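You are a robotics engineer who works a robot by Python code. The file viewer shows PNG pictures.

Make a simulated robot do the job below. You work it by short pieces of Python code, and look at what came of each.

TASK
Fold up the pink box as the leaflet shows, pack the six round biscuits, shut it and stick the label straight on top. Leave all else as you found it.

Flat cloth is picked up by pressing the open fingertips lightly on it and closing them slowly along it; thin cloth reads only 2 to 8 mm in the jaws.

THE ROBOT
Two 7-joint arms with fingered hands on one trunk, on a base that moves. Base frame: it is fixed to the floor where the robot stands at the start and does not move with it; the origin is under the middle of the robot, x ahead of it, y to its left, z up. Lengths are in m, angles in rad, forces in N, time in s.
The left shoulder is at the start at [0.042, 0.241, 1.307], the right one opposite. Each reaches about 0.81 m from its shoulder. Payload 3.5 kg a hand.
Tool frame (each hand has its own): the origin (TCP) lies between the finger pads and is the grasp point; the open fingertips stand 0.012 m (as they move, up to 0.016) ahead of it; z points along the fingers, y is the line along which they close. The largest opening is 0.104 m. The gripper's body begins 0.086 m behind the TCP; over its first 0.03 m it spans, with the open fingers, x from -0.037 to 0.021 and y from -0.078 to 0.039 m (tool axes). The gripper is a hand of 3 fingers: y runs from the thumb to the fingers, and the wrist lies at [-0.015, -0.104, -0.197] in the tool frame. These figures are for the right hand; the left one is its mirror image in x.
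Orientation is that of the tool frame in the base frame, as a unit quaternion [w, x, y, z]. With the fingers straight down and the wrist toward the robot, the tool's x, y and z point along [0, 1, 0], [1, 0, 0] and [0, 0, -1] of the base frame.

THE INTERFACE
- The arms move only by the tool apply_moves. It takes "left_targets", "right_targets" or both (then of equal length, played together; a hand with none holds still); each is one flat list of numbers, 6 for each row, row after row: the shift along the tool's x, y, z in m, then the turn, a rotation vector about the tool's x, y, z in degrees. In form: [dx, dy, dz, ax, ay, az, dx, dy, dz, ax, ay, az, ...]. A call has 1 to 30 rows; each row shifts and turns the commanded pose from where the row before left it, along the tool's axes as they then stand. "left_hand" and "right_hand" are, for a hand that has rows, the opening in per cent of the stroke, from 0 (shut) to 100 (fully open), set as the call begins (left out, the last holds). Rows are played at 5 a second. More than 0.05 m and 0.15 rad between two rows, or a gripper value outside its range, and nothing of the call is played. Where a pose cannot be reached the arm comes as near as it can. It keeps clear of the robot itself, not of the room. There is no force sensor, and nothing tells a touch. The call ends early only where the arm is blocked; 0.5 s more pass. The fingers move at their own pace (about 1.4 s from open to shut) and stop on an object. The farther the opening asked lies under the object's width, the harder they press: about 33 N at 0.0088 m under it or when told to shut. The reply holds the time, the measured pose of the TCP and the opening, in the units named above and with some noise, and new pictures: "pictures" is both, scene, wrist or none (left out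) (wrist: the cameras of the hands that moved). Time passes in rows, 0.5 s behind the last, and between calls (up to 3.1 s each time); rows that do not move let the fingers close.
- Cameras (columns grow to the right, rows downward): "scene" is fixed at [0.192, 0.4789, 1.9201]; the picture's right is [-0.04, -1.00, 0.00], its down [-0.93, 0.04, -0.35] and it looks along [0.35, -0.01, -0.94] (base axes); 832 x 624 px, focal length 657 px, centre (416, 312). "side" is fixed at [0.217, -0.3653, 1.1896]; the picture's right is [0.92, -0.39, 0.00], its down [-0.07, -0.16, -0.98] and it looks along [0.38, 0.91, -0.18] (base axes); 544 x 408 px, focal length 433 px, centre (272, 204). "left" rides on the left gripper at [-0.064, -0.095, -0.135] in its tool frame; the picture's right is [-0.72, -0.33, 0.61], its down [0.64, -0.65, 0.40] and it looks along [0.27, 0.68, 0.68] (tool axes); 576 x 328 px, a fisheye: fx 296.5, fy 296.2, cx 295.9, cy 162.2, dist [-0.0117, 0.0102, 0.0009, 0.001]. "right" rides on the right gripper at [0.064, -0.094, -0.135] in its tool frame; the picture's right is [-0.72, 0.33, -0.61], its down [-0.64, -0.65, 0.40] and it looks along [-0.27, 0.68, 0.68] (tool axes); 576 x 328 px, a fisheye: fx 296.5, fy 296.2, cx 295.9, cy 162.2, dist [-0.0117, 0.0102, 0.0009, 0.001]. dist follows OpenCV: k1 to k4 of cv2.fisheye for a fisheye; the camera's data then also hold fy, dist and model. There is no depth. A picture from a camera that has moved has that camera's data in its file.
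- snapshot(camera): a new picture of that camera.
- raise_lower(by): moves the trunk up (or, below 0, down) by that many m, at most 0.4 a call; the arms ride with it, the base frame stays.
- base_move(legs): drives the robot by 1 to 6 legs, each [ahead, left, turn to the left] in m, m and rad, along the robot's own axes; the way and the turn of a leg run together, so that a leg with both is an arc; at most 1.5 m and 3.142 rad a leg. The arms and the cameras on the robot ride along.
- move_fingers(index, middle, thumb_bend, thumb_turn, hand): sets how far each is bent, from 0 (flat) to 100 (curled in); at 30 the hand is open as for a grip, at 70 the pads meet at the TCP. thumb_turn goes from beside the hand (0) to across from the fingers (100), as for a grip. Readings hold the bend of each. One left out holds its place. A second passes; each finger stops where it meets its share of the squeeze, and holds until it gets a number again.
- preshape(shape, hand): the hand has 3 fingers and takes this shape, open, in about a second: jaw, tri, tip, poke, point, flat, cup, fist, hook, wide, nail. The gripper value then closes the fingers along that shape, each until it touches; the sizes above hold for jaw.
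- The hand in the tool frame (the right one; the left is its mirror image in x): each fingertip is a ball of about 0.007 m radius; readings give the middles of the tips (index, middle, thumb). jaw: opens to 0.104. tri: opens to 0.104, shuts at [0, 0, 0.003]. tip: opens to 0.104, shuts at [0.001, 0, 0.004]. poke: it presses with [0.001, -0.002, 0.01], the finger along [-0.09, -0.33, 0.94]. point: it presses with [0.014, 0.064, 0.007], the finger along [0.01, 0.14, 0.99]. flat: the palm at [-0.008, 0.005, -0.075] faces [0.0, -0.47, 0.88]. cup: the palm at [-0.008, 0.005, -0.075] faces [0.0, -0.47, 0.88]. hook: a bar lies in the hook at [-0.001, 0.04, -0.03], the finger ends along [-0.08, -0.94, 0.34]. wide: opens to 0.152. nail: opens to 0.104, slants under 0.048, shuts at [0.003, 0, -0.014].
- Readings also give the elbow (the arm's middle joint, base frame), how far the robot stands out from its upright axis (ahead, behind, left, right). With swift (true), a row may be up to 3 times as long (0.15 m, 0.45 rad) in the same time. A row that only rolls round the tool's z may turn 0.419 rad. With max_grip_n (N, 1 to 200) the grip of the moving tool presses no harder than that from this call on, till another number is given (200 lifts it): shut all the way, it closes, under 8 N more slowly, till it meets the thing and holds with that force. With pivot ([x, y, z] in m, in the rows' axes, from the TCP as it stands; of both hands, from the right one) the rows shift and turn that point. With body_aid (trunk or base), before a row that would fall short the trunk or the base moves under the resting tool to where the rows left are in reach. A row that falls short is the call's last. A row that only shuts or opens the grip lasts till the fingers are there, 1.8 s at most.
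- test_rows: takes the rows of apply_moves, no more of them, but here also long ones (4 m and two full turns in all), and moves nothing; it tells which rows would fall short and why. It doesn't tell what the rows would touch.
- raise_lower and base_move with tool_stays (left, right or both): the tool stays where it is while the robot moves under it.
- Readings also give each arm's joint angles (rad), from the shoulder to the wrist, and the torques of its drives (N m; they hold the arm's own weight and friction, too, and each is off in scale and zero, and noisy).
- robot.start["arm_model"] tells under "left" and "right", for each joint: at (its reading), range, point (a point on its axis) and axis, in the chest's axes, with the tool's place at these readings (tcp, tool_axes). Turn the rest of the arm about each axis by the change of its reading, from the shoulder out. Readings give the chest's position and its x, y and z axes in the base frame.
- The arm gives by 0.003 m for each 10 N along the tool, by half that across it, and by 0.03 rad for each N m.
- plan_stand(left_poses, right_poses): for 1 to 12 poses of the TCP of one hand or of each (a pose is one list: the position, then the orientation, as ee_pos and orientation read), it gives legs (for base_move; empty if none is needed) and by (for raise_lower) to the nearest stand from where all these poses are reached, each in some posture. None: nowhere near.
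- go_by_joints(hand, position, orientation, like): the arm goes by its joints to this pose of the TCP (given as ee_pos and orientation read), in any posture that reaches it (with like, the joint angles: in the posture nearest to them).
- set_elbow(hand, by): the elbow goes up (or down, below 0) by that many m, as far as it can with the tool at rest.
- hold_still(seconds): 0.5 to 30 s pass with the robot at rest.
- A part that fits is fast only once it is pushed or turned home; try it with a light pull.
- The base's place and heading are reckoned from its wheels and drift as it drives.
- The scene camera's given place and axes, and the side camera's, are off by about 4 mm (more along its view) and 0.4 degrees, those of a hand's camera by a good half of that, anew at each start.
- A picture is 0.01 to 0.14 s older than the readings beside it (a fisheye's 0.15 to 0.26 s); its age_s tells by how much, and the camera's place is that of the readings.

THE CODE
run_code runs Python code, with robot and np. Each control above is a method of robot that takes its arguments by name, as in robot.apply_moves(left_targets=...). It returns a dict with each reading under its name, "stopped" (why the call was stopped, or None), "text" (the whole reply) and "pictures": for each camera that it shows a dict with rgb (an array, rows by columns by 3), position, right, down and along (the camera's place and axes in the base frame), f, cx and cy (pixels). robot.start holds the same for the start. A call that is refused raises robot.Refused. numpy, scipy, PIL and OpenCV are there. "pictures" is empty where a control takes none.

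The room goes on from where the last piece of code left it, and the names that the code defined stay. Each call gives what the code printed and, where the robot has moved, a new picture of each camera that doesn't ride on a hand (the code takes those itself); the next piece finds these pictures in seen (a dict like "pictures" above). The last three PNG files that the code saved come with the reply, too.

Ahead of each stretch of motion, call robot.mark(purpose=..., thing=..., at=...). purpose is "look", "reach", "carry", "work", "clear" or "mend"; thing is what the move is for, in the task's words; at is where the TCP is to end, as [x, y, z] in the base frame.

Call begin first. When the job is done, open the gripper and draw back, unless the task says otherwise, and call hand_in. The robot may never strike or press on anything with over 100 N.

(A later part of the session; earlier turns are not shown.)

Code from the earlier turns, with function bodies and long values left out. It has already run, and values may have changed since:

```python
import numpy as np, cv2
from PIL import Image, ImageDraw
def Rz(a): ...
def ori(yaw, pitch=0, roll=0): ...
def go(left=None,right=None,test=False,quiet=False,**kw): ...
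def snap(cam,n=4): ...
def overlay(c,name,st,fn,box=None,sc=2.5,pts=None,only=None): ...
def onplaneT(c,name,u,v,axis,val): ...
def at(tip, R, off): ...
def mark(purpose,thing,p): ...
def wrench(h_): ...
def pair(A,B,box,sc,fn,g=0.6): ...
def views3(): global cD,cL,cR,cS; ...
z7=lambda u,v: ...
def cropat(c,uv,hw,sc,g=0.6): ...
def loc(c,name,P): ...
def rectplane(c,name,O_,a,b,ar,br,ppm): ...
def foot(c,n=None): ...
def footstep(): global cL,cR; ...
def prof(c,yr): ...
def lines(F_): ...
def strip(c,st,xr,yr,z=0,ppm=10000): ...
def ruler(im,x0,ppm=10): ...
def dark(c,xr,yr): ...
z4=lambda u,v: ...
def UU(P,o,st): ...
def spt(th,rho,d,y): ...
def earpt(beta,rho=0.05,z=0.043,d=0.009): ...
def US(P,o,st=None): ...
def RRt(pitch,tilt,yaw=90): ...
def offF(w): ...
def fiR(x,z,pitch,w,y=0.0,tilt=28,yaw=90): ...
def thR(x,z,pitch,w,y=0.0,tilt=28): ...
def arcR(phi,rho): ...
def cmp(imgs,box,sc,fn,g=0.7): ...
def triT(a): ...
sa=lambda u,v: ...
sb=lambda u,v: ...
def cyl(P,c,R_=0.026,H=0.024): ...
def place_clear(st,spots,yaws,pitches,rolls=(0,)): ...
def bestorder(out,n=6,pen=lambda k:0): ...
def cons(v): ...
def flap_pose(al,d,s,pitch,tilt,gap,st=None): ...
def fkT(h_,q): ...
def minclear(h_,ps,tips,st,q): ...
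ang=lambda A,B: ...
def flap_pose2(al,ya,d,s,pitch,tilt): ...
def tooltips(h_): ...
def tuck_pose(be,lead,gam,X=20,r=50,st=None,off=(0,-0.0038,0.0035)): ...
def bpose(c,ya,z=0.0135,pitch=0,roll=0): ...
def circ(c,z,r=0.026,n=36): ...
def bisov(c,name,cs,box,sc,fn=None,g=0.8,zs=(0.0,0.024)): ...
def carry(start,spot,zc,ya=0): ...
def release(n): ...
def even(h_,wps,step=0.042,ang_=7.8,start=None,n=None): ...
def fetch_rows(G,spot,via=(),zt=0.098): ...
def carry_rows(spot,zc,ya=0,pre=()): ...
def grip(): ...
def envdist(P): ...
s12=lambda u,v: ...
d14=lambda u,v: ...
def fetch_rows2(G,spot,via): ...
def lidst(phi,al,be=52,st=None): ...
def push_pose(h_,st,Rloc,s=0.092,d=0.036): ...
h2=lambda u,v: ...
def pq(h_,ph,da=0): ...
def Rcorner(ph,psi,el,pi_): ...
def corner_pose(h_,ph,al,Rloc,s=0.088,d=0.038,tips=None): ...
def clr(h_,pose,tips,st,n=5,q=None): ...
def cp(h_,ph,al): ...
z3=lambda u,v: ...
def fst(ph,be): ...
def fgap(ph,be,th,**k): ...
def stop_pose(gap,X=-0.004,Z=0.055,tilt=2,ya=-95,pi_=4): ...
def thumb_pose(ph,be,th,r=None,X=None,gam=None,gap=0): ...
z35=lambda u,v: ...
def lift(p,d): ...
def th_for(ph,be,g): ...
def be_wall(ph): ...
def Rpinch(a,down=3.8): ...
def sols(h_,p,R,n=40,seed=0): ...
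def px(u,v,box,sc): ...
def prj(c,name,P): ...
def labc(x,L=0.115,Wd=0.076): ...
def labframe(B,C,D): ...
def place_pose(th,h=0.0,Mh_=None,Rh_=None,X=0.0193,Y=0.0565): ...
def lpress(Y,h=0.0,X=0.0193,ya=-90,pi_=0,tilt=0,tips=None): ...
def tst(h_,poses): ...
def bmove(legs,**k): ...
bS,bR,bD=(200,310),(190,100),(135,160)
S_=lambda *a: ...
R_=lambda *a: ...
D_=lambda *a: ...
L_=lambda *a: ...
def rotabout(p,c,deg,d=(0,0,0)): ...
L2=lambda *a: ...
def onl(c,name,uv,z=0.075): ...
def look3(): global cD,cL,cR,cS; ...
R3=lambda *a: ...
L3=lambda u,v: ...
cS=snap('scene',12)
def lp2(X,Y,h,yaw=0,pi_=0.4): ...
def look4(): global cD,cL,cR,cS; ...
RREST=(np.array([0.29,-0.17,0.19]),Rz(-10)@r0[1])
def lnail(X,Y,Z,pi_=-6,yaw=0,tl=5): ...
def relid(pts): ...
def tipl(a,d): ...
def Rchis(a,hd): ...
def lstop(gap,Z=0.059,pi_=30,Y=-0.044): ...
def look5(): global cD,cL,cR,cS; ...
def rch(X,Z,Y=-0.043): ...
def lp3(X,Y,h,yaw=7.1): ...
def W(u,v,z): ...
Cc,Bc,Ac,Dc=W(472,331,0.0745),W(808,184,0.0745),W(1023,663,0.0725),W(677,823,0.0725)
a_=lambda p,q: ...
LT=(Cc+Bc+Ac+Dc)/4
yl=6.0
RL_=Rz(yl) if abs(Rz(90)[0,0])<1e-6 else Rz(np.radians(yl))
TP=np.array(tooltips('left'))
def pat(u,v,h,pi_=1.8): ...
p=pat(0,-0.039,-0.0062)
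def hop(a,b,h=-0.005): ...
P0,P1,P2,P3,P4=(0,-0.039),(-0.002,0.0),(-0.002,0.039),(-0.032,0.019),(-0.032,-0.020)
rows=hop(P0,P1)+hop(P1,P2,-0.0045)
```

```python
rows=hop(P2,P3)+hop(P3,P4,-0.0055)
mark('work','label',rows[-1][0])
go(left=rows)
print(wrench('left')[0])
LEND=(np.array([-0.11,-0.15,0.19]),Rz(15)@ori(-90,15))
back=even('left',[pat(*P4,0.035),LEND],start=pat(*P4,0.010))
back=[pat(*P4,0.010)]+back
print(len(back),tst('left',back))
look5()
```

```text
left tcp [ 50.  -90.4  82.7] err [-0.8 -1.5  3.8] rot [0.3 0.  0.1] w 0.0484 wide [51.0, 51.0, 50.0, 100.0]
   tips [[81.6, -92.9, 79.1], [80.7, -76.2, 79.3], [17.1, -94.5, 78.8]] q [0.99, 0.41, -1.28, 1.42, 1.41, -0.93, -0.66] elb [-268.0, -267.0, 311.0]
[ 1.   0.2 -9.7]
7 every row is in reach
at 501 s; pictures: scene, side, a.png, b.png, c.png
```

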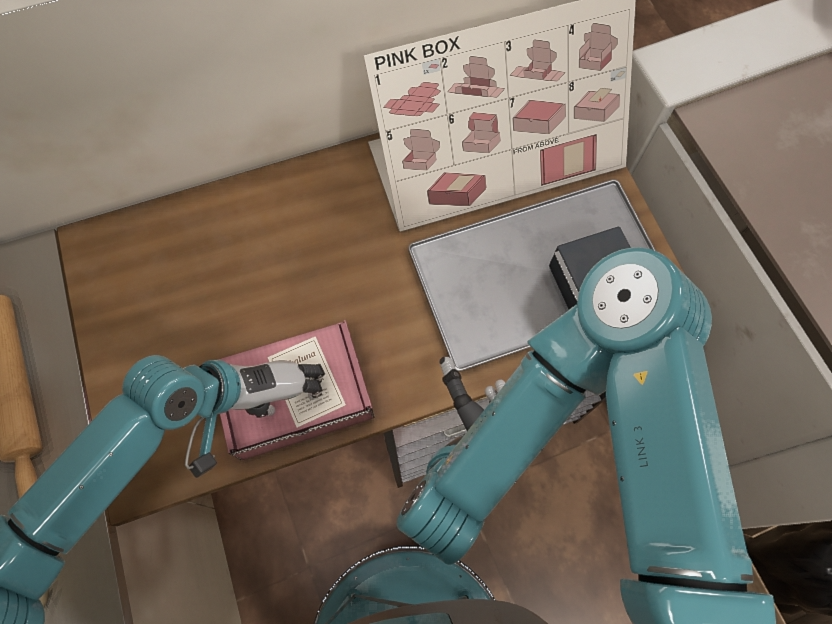

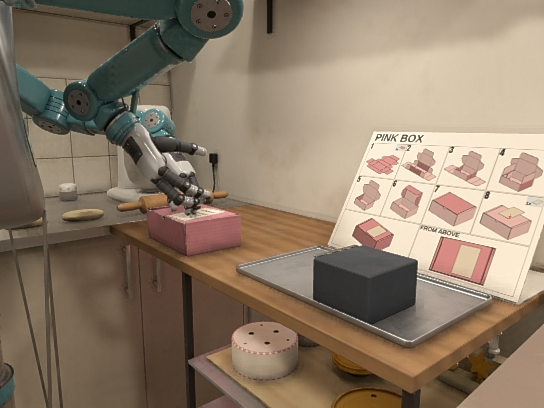

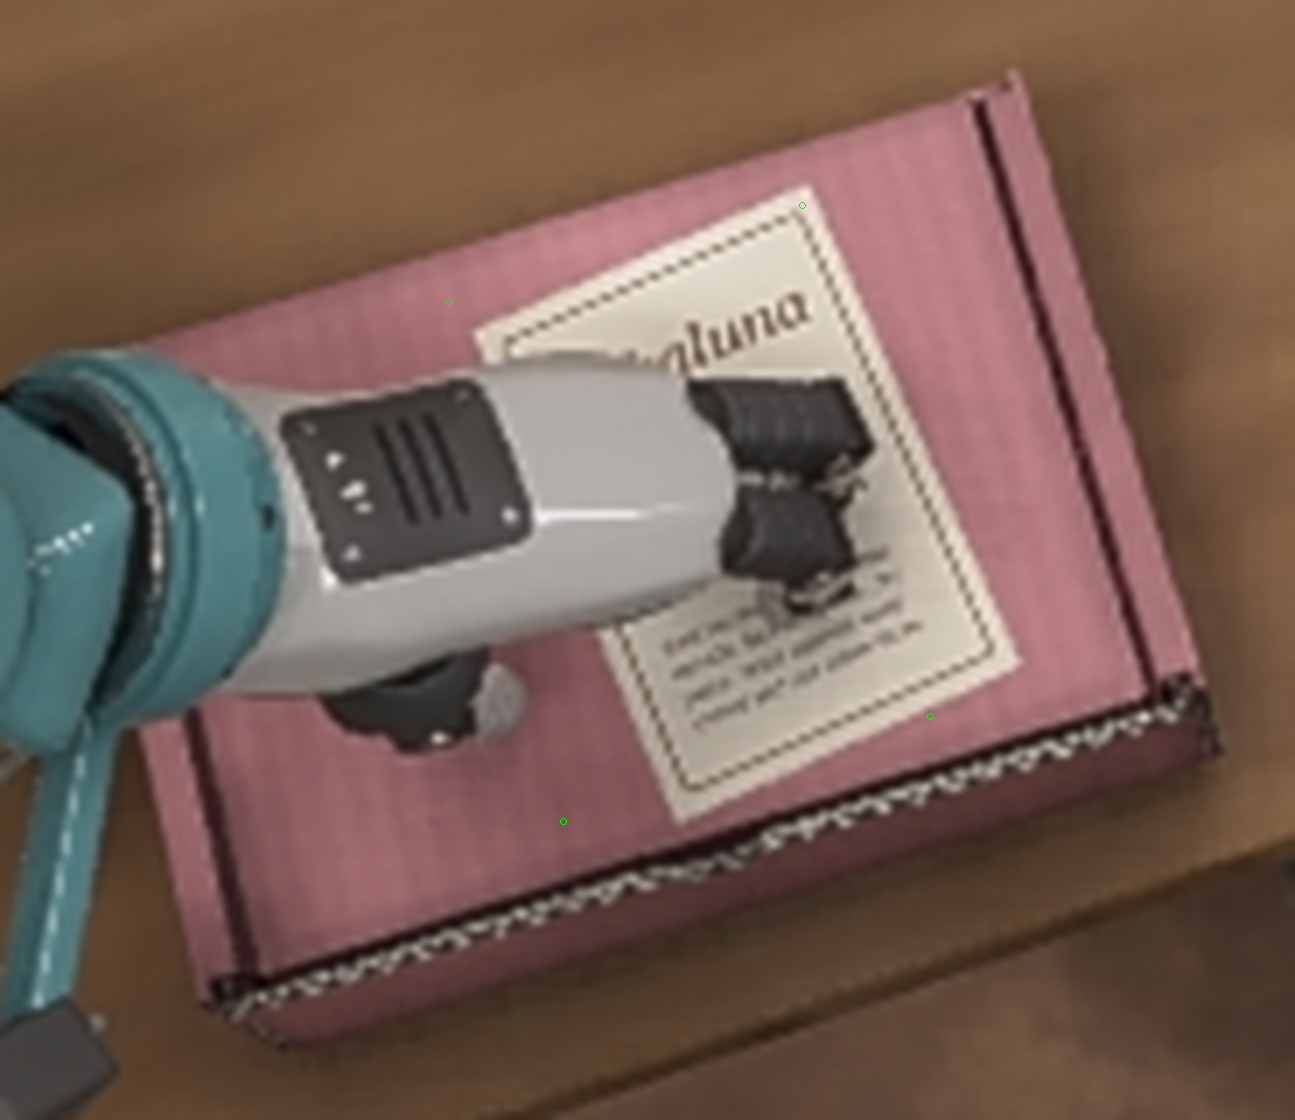

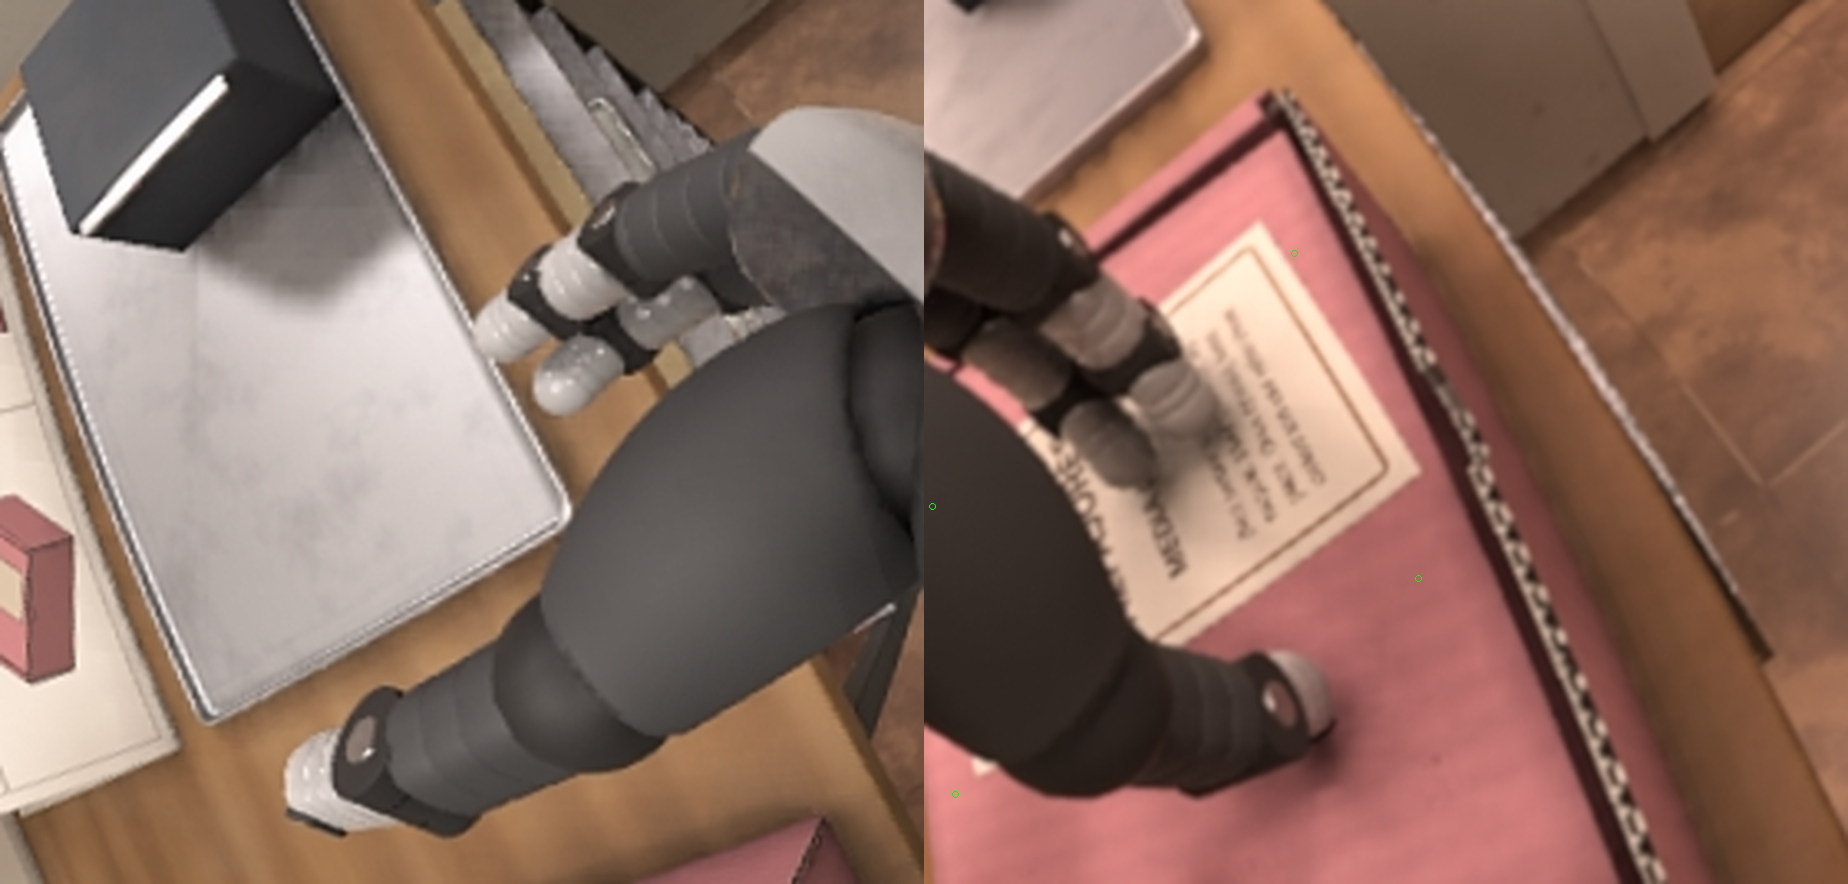

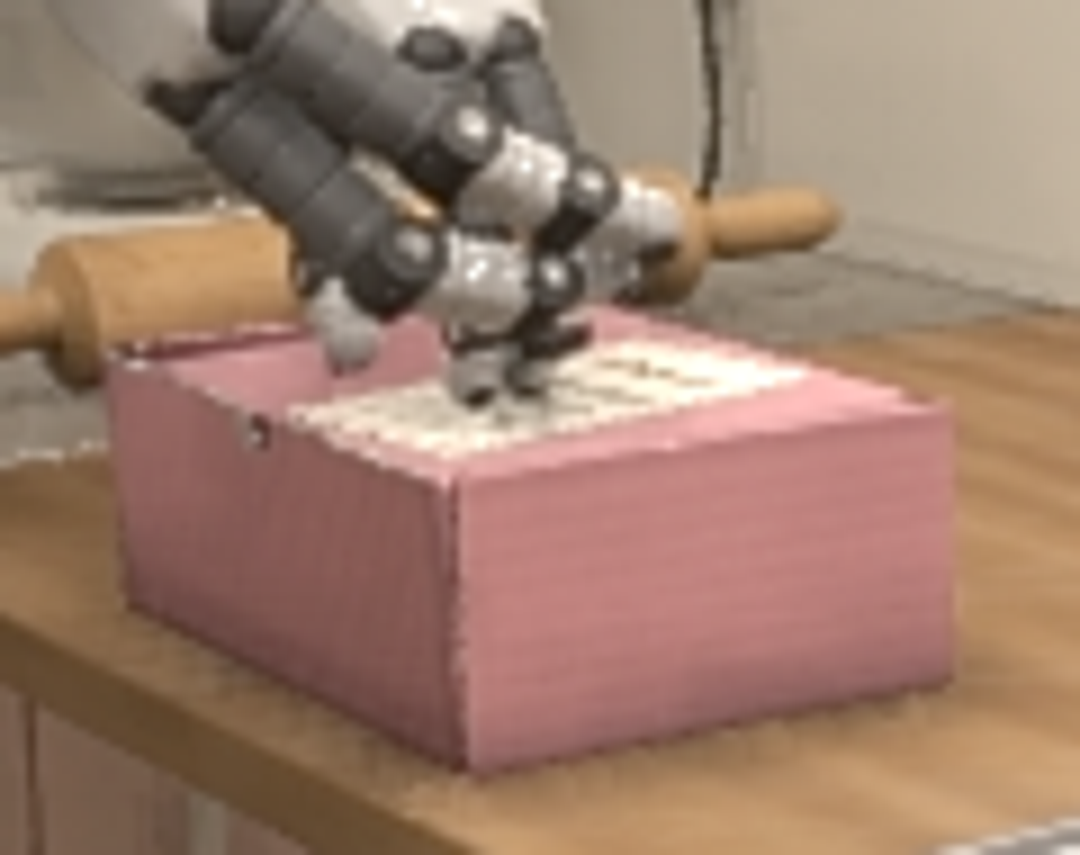

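```python
mark('clear','pink box',LEND[0])
go(left=back[:2])
rest=back[2:]
go(left=rest,right=[RREST]*len(rest),left_hand=100,right_hand=100)
robot.hold_still(seconds=2)
cS=snap('scene',10);cD=snap('side',8);cL=snap('left',6)
overlay(cS,'scene',None,'a.png',(200,310,385,470),7,pts=[])
cmp([cD['rgb']],(135,170,255,265),9,'c.png',g=0.8)
s0=robot.start['pictures']['scene']['rgb']
Image.fromarray(np.hstack([s0,np.array(cS['rgb']).astype(np.uint8)])).save('b.png')
```

```text
left tcp [ 50.8 -90.  131.1] err [ 2.1 -0.3 -0.9] rot [ 0.1 -0.  -0.2] w 0.0468 wide [51.0, 51.0, 54.0, 100.0]
   tips [[82.5, -92.2, 128.3], [81.4, -75.5, 128.5], [19.6, -93.4, 125.8]] q [1.06, 0.47, -1.27, 1.54, 1.44, -0.97, -0.56] elb [-287.0, -262.0, 330.0]
left tcp [-109.4 -150.2  190.3] err [ 0.6 -0.2  0.3] rot [ 0.4  0.3 -0.1] w 0.1508 wide [14.0, 16.0, 0.0, 100.0]
   tips [[-34.6, -137.2, 224.6], [-38.7, -120.0, 224.3], [-190.7, -172.0, 182.5]] q [0.83, 1.13, -1.04, 2.01, 1.79, -0.78, -0.77] elb [-437.0, -389.0, 375.0]
right tcp [ 291.3 -170.5  192.2] err [ 1.3 -0.5  2.2] rot [-0.2 -0.1  0.3] w 0.1517 wide [14.0, 16.0, 0.0, 100.0]
   tips [[344.6, -212.8, 141.1], [329.2, -212.4, 129.0], [239.1, -155.7, 257.7]] q [1.63, 0.42, -2.27, 2.4, 0.81, -1.88, -1.32] elb [407.0, -223.0, 461.0]
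Traceback (most recent call last):
  File "code410", line 7, in <module>
    overlay(cS,'scene',None,'a.png',(200,310,385,470),7,pts=[])
    ~~~~~~~^^^^^^^^^^^^^^^^^^^^^^^^^^^^^^^^^^^^^^^^^^^^^^^^^^^^
ValueError: matmul: Input operand 1 has a mismatch in its core dimension 0, with gufunc signature (n?,k),(k,m?)->(n?,m?) (size 3 is different from 0)
at 505 s; pictures: scene, side
```

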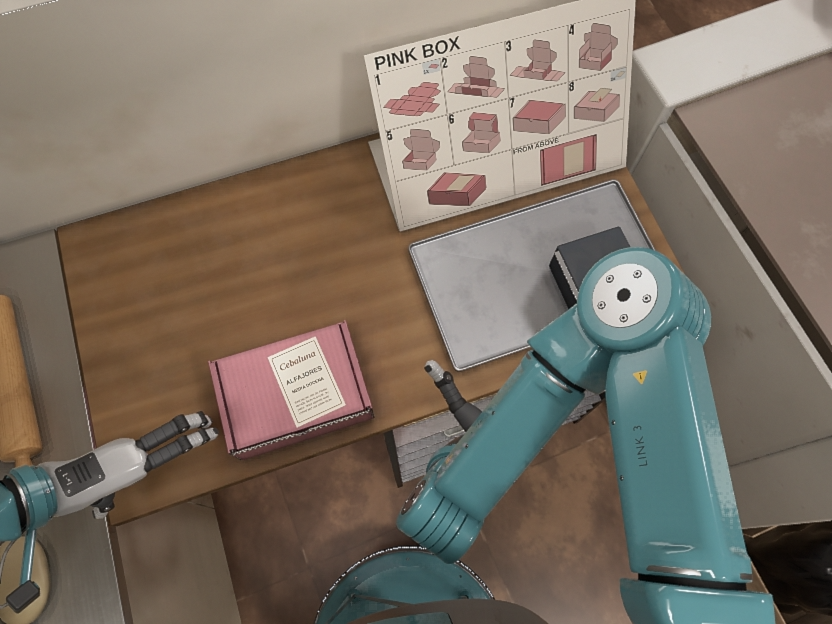

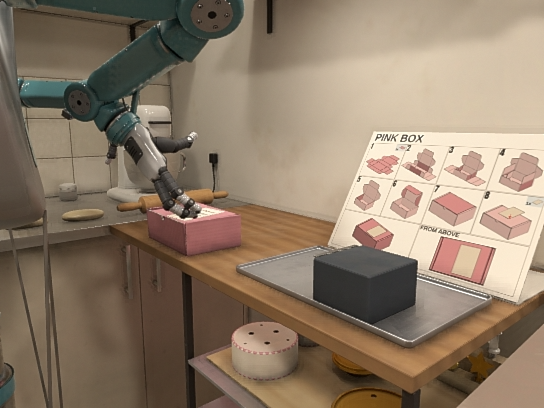

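```python
g=np.clip(np.array(cS['rgb']),0,255).astype(np.uint8)
Image.fromarray(g[310:470,200:385]).resize((1295,1120),Image.LANCZOS).save('a.png')
s0=robot.start['pictures']['scene']['rgb']
Image.fromarray(np.hstack([s0,g])).save('b.png')
d0=robot.start['pictures']['side']['rgb']
Image.fromarray(np.hstack([d0,np.clip(np.array(cD['rgb']),0,255).astype(np.uint8)])).resize((1632,612),Image.LANCZOS).save('c.png')
```

```text
at 505 s; pictures: a.png, b.png, c.png
```

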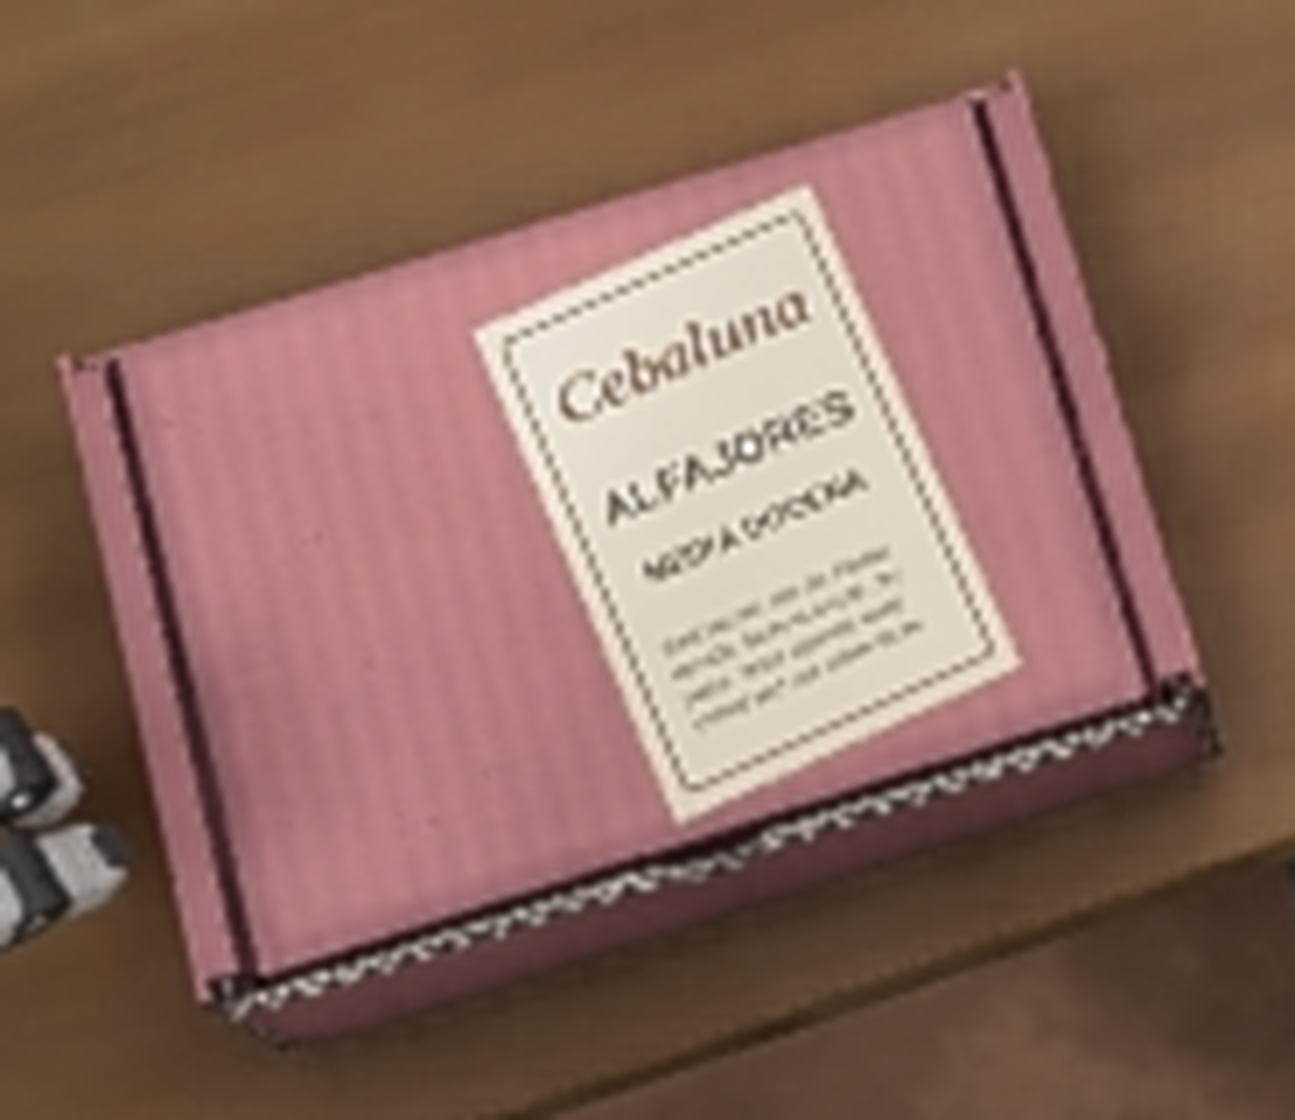

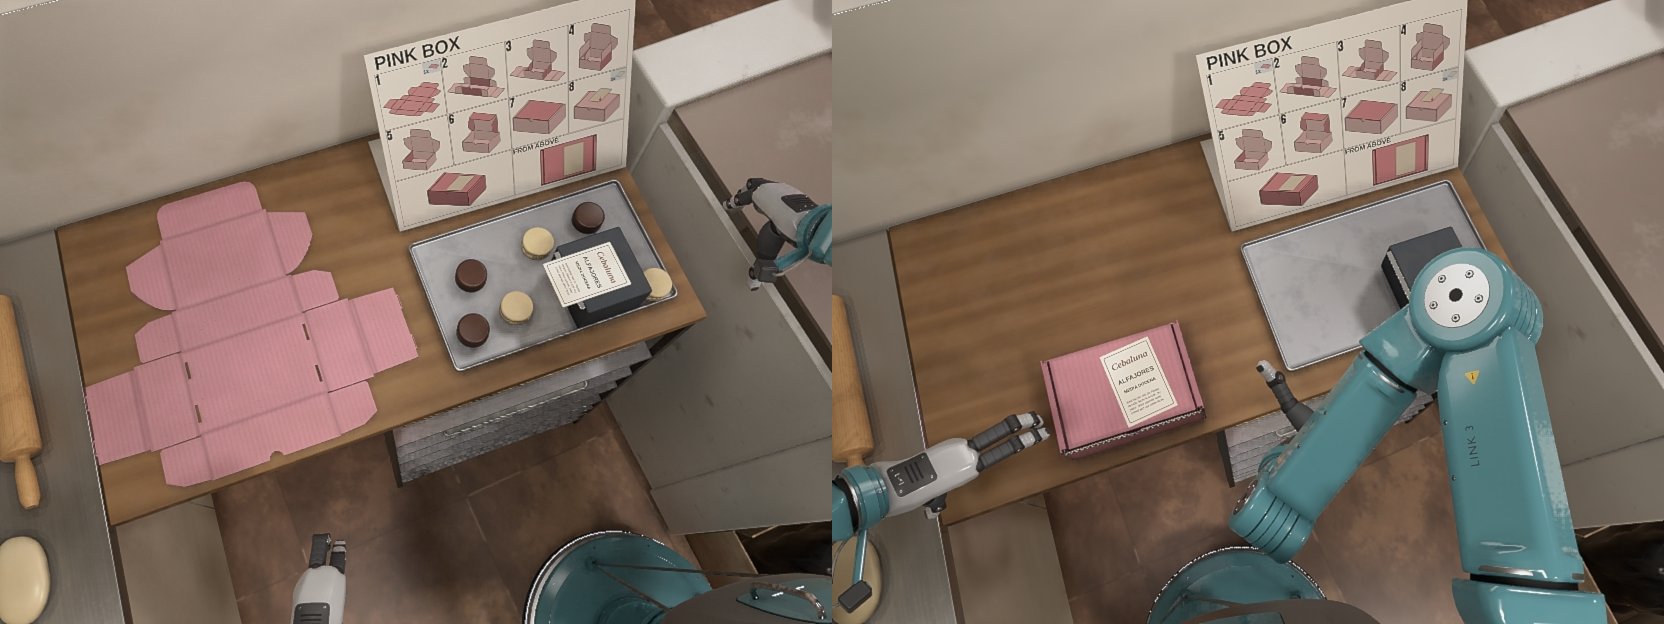

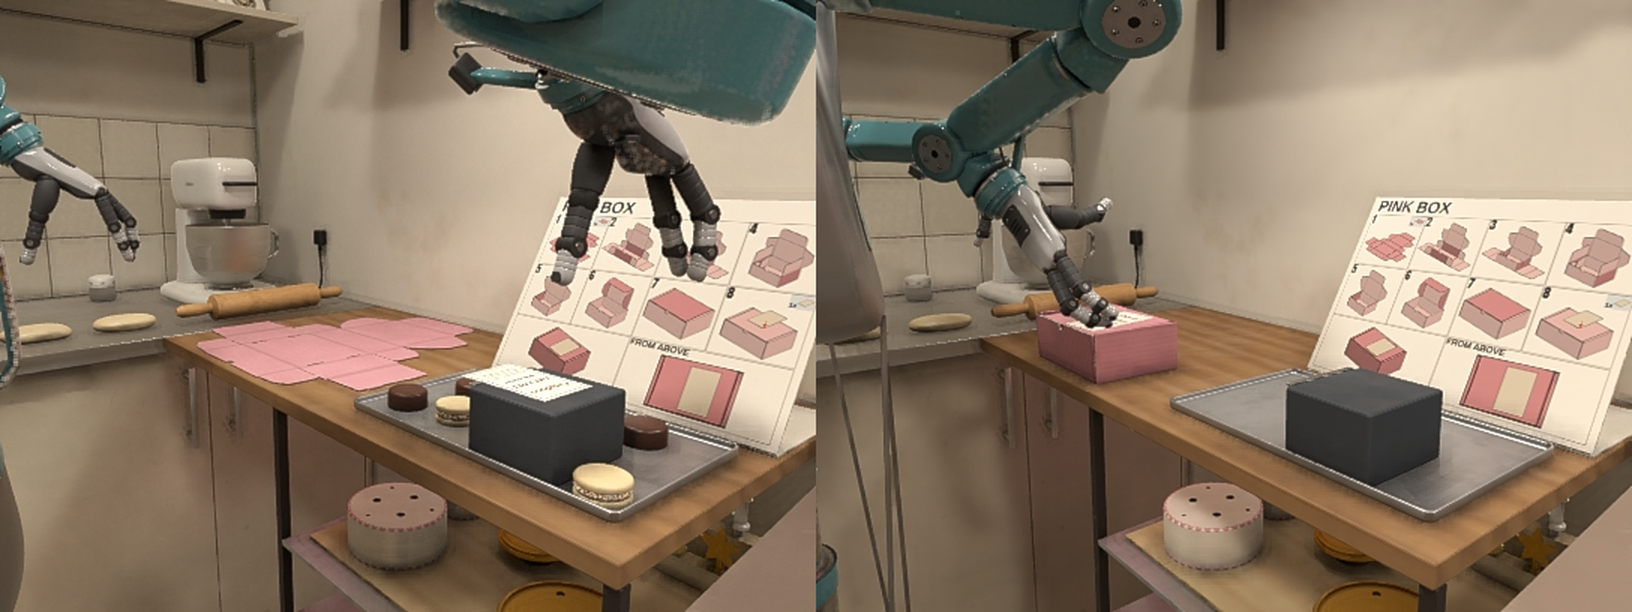

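Request:
hand_in()

```text
Handed in.
```

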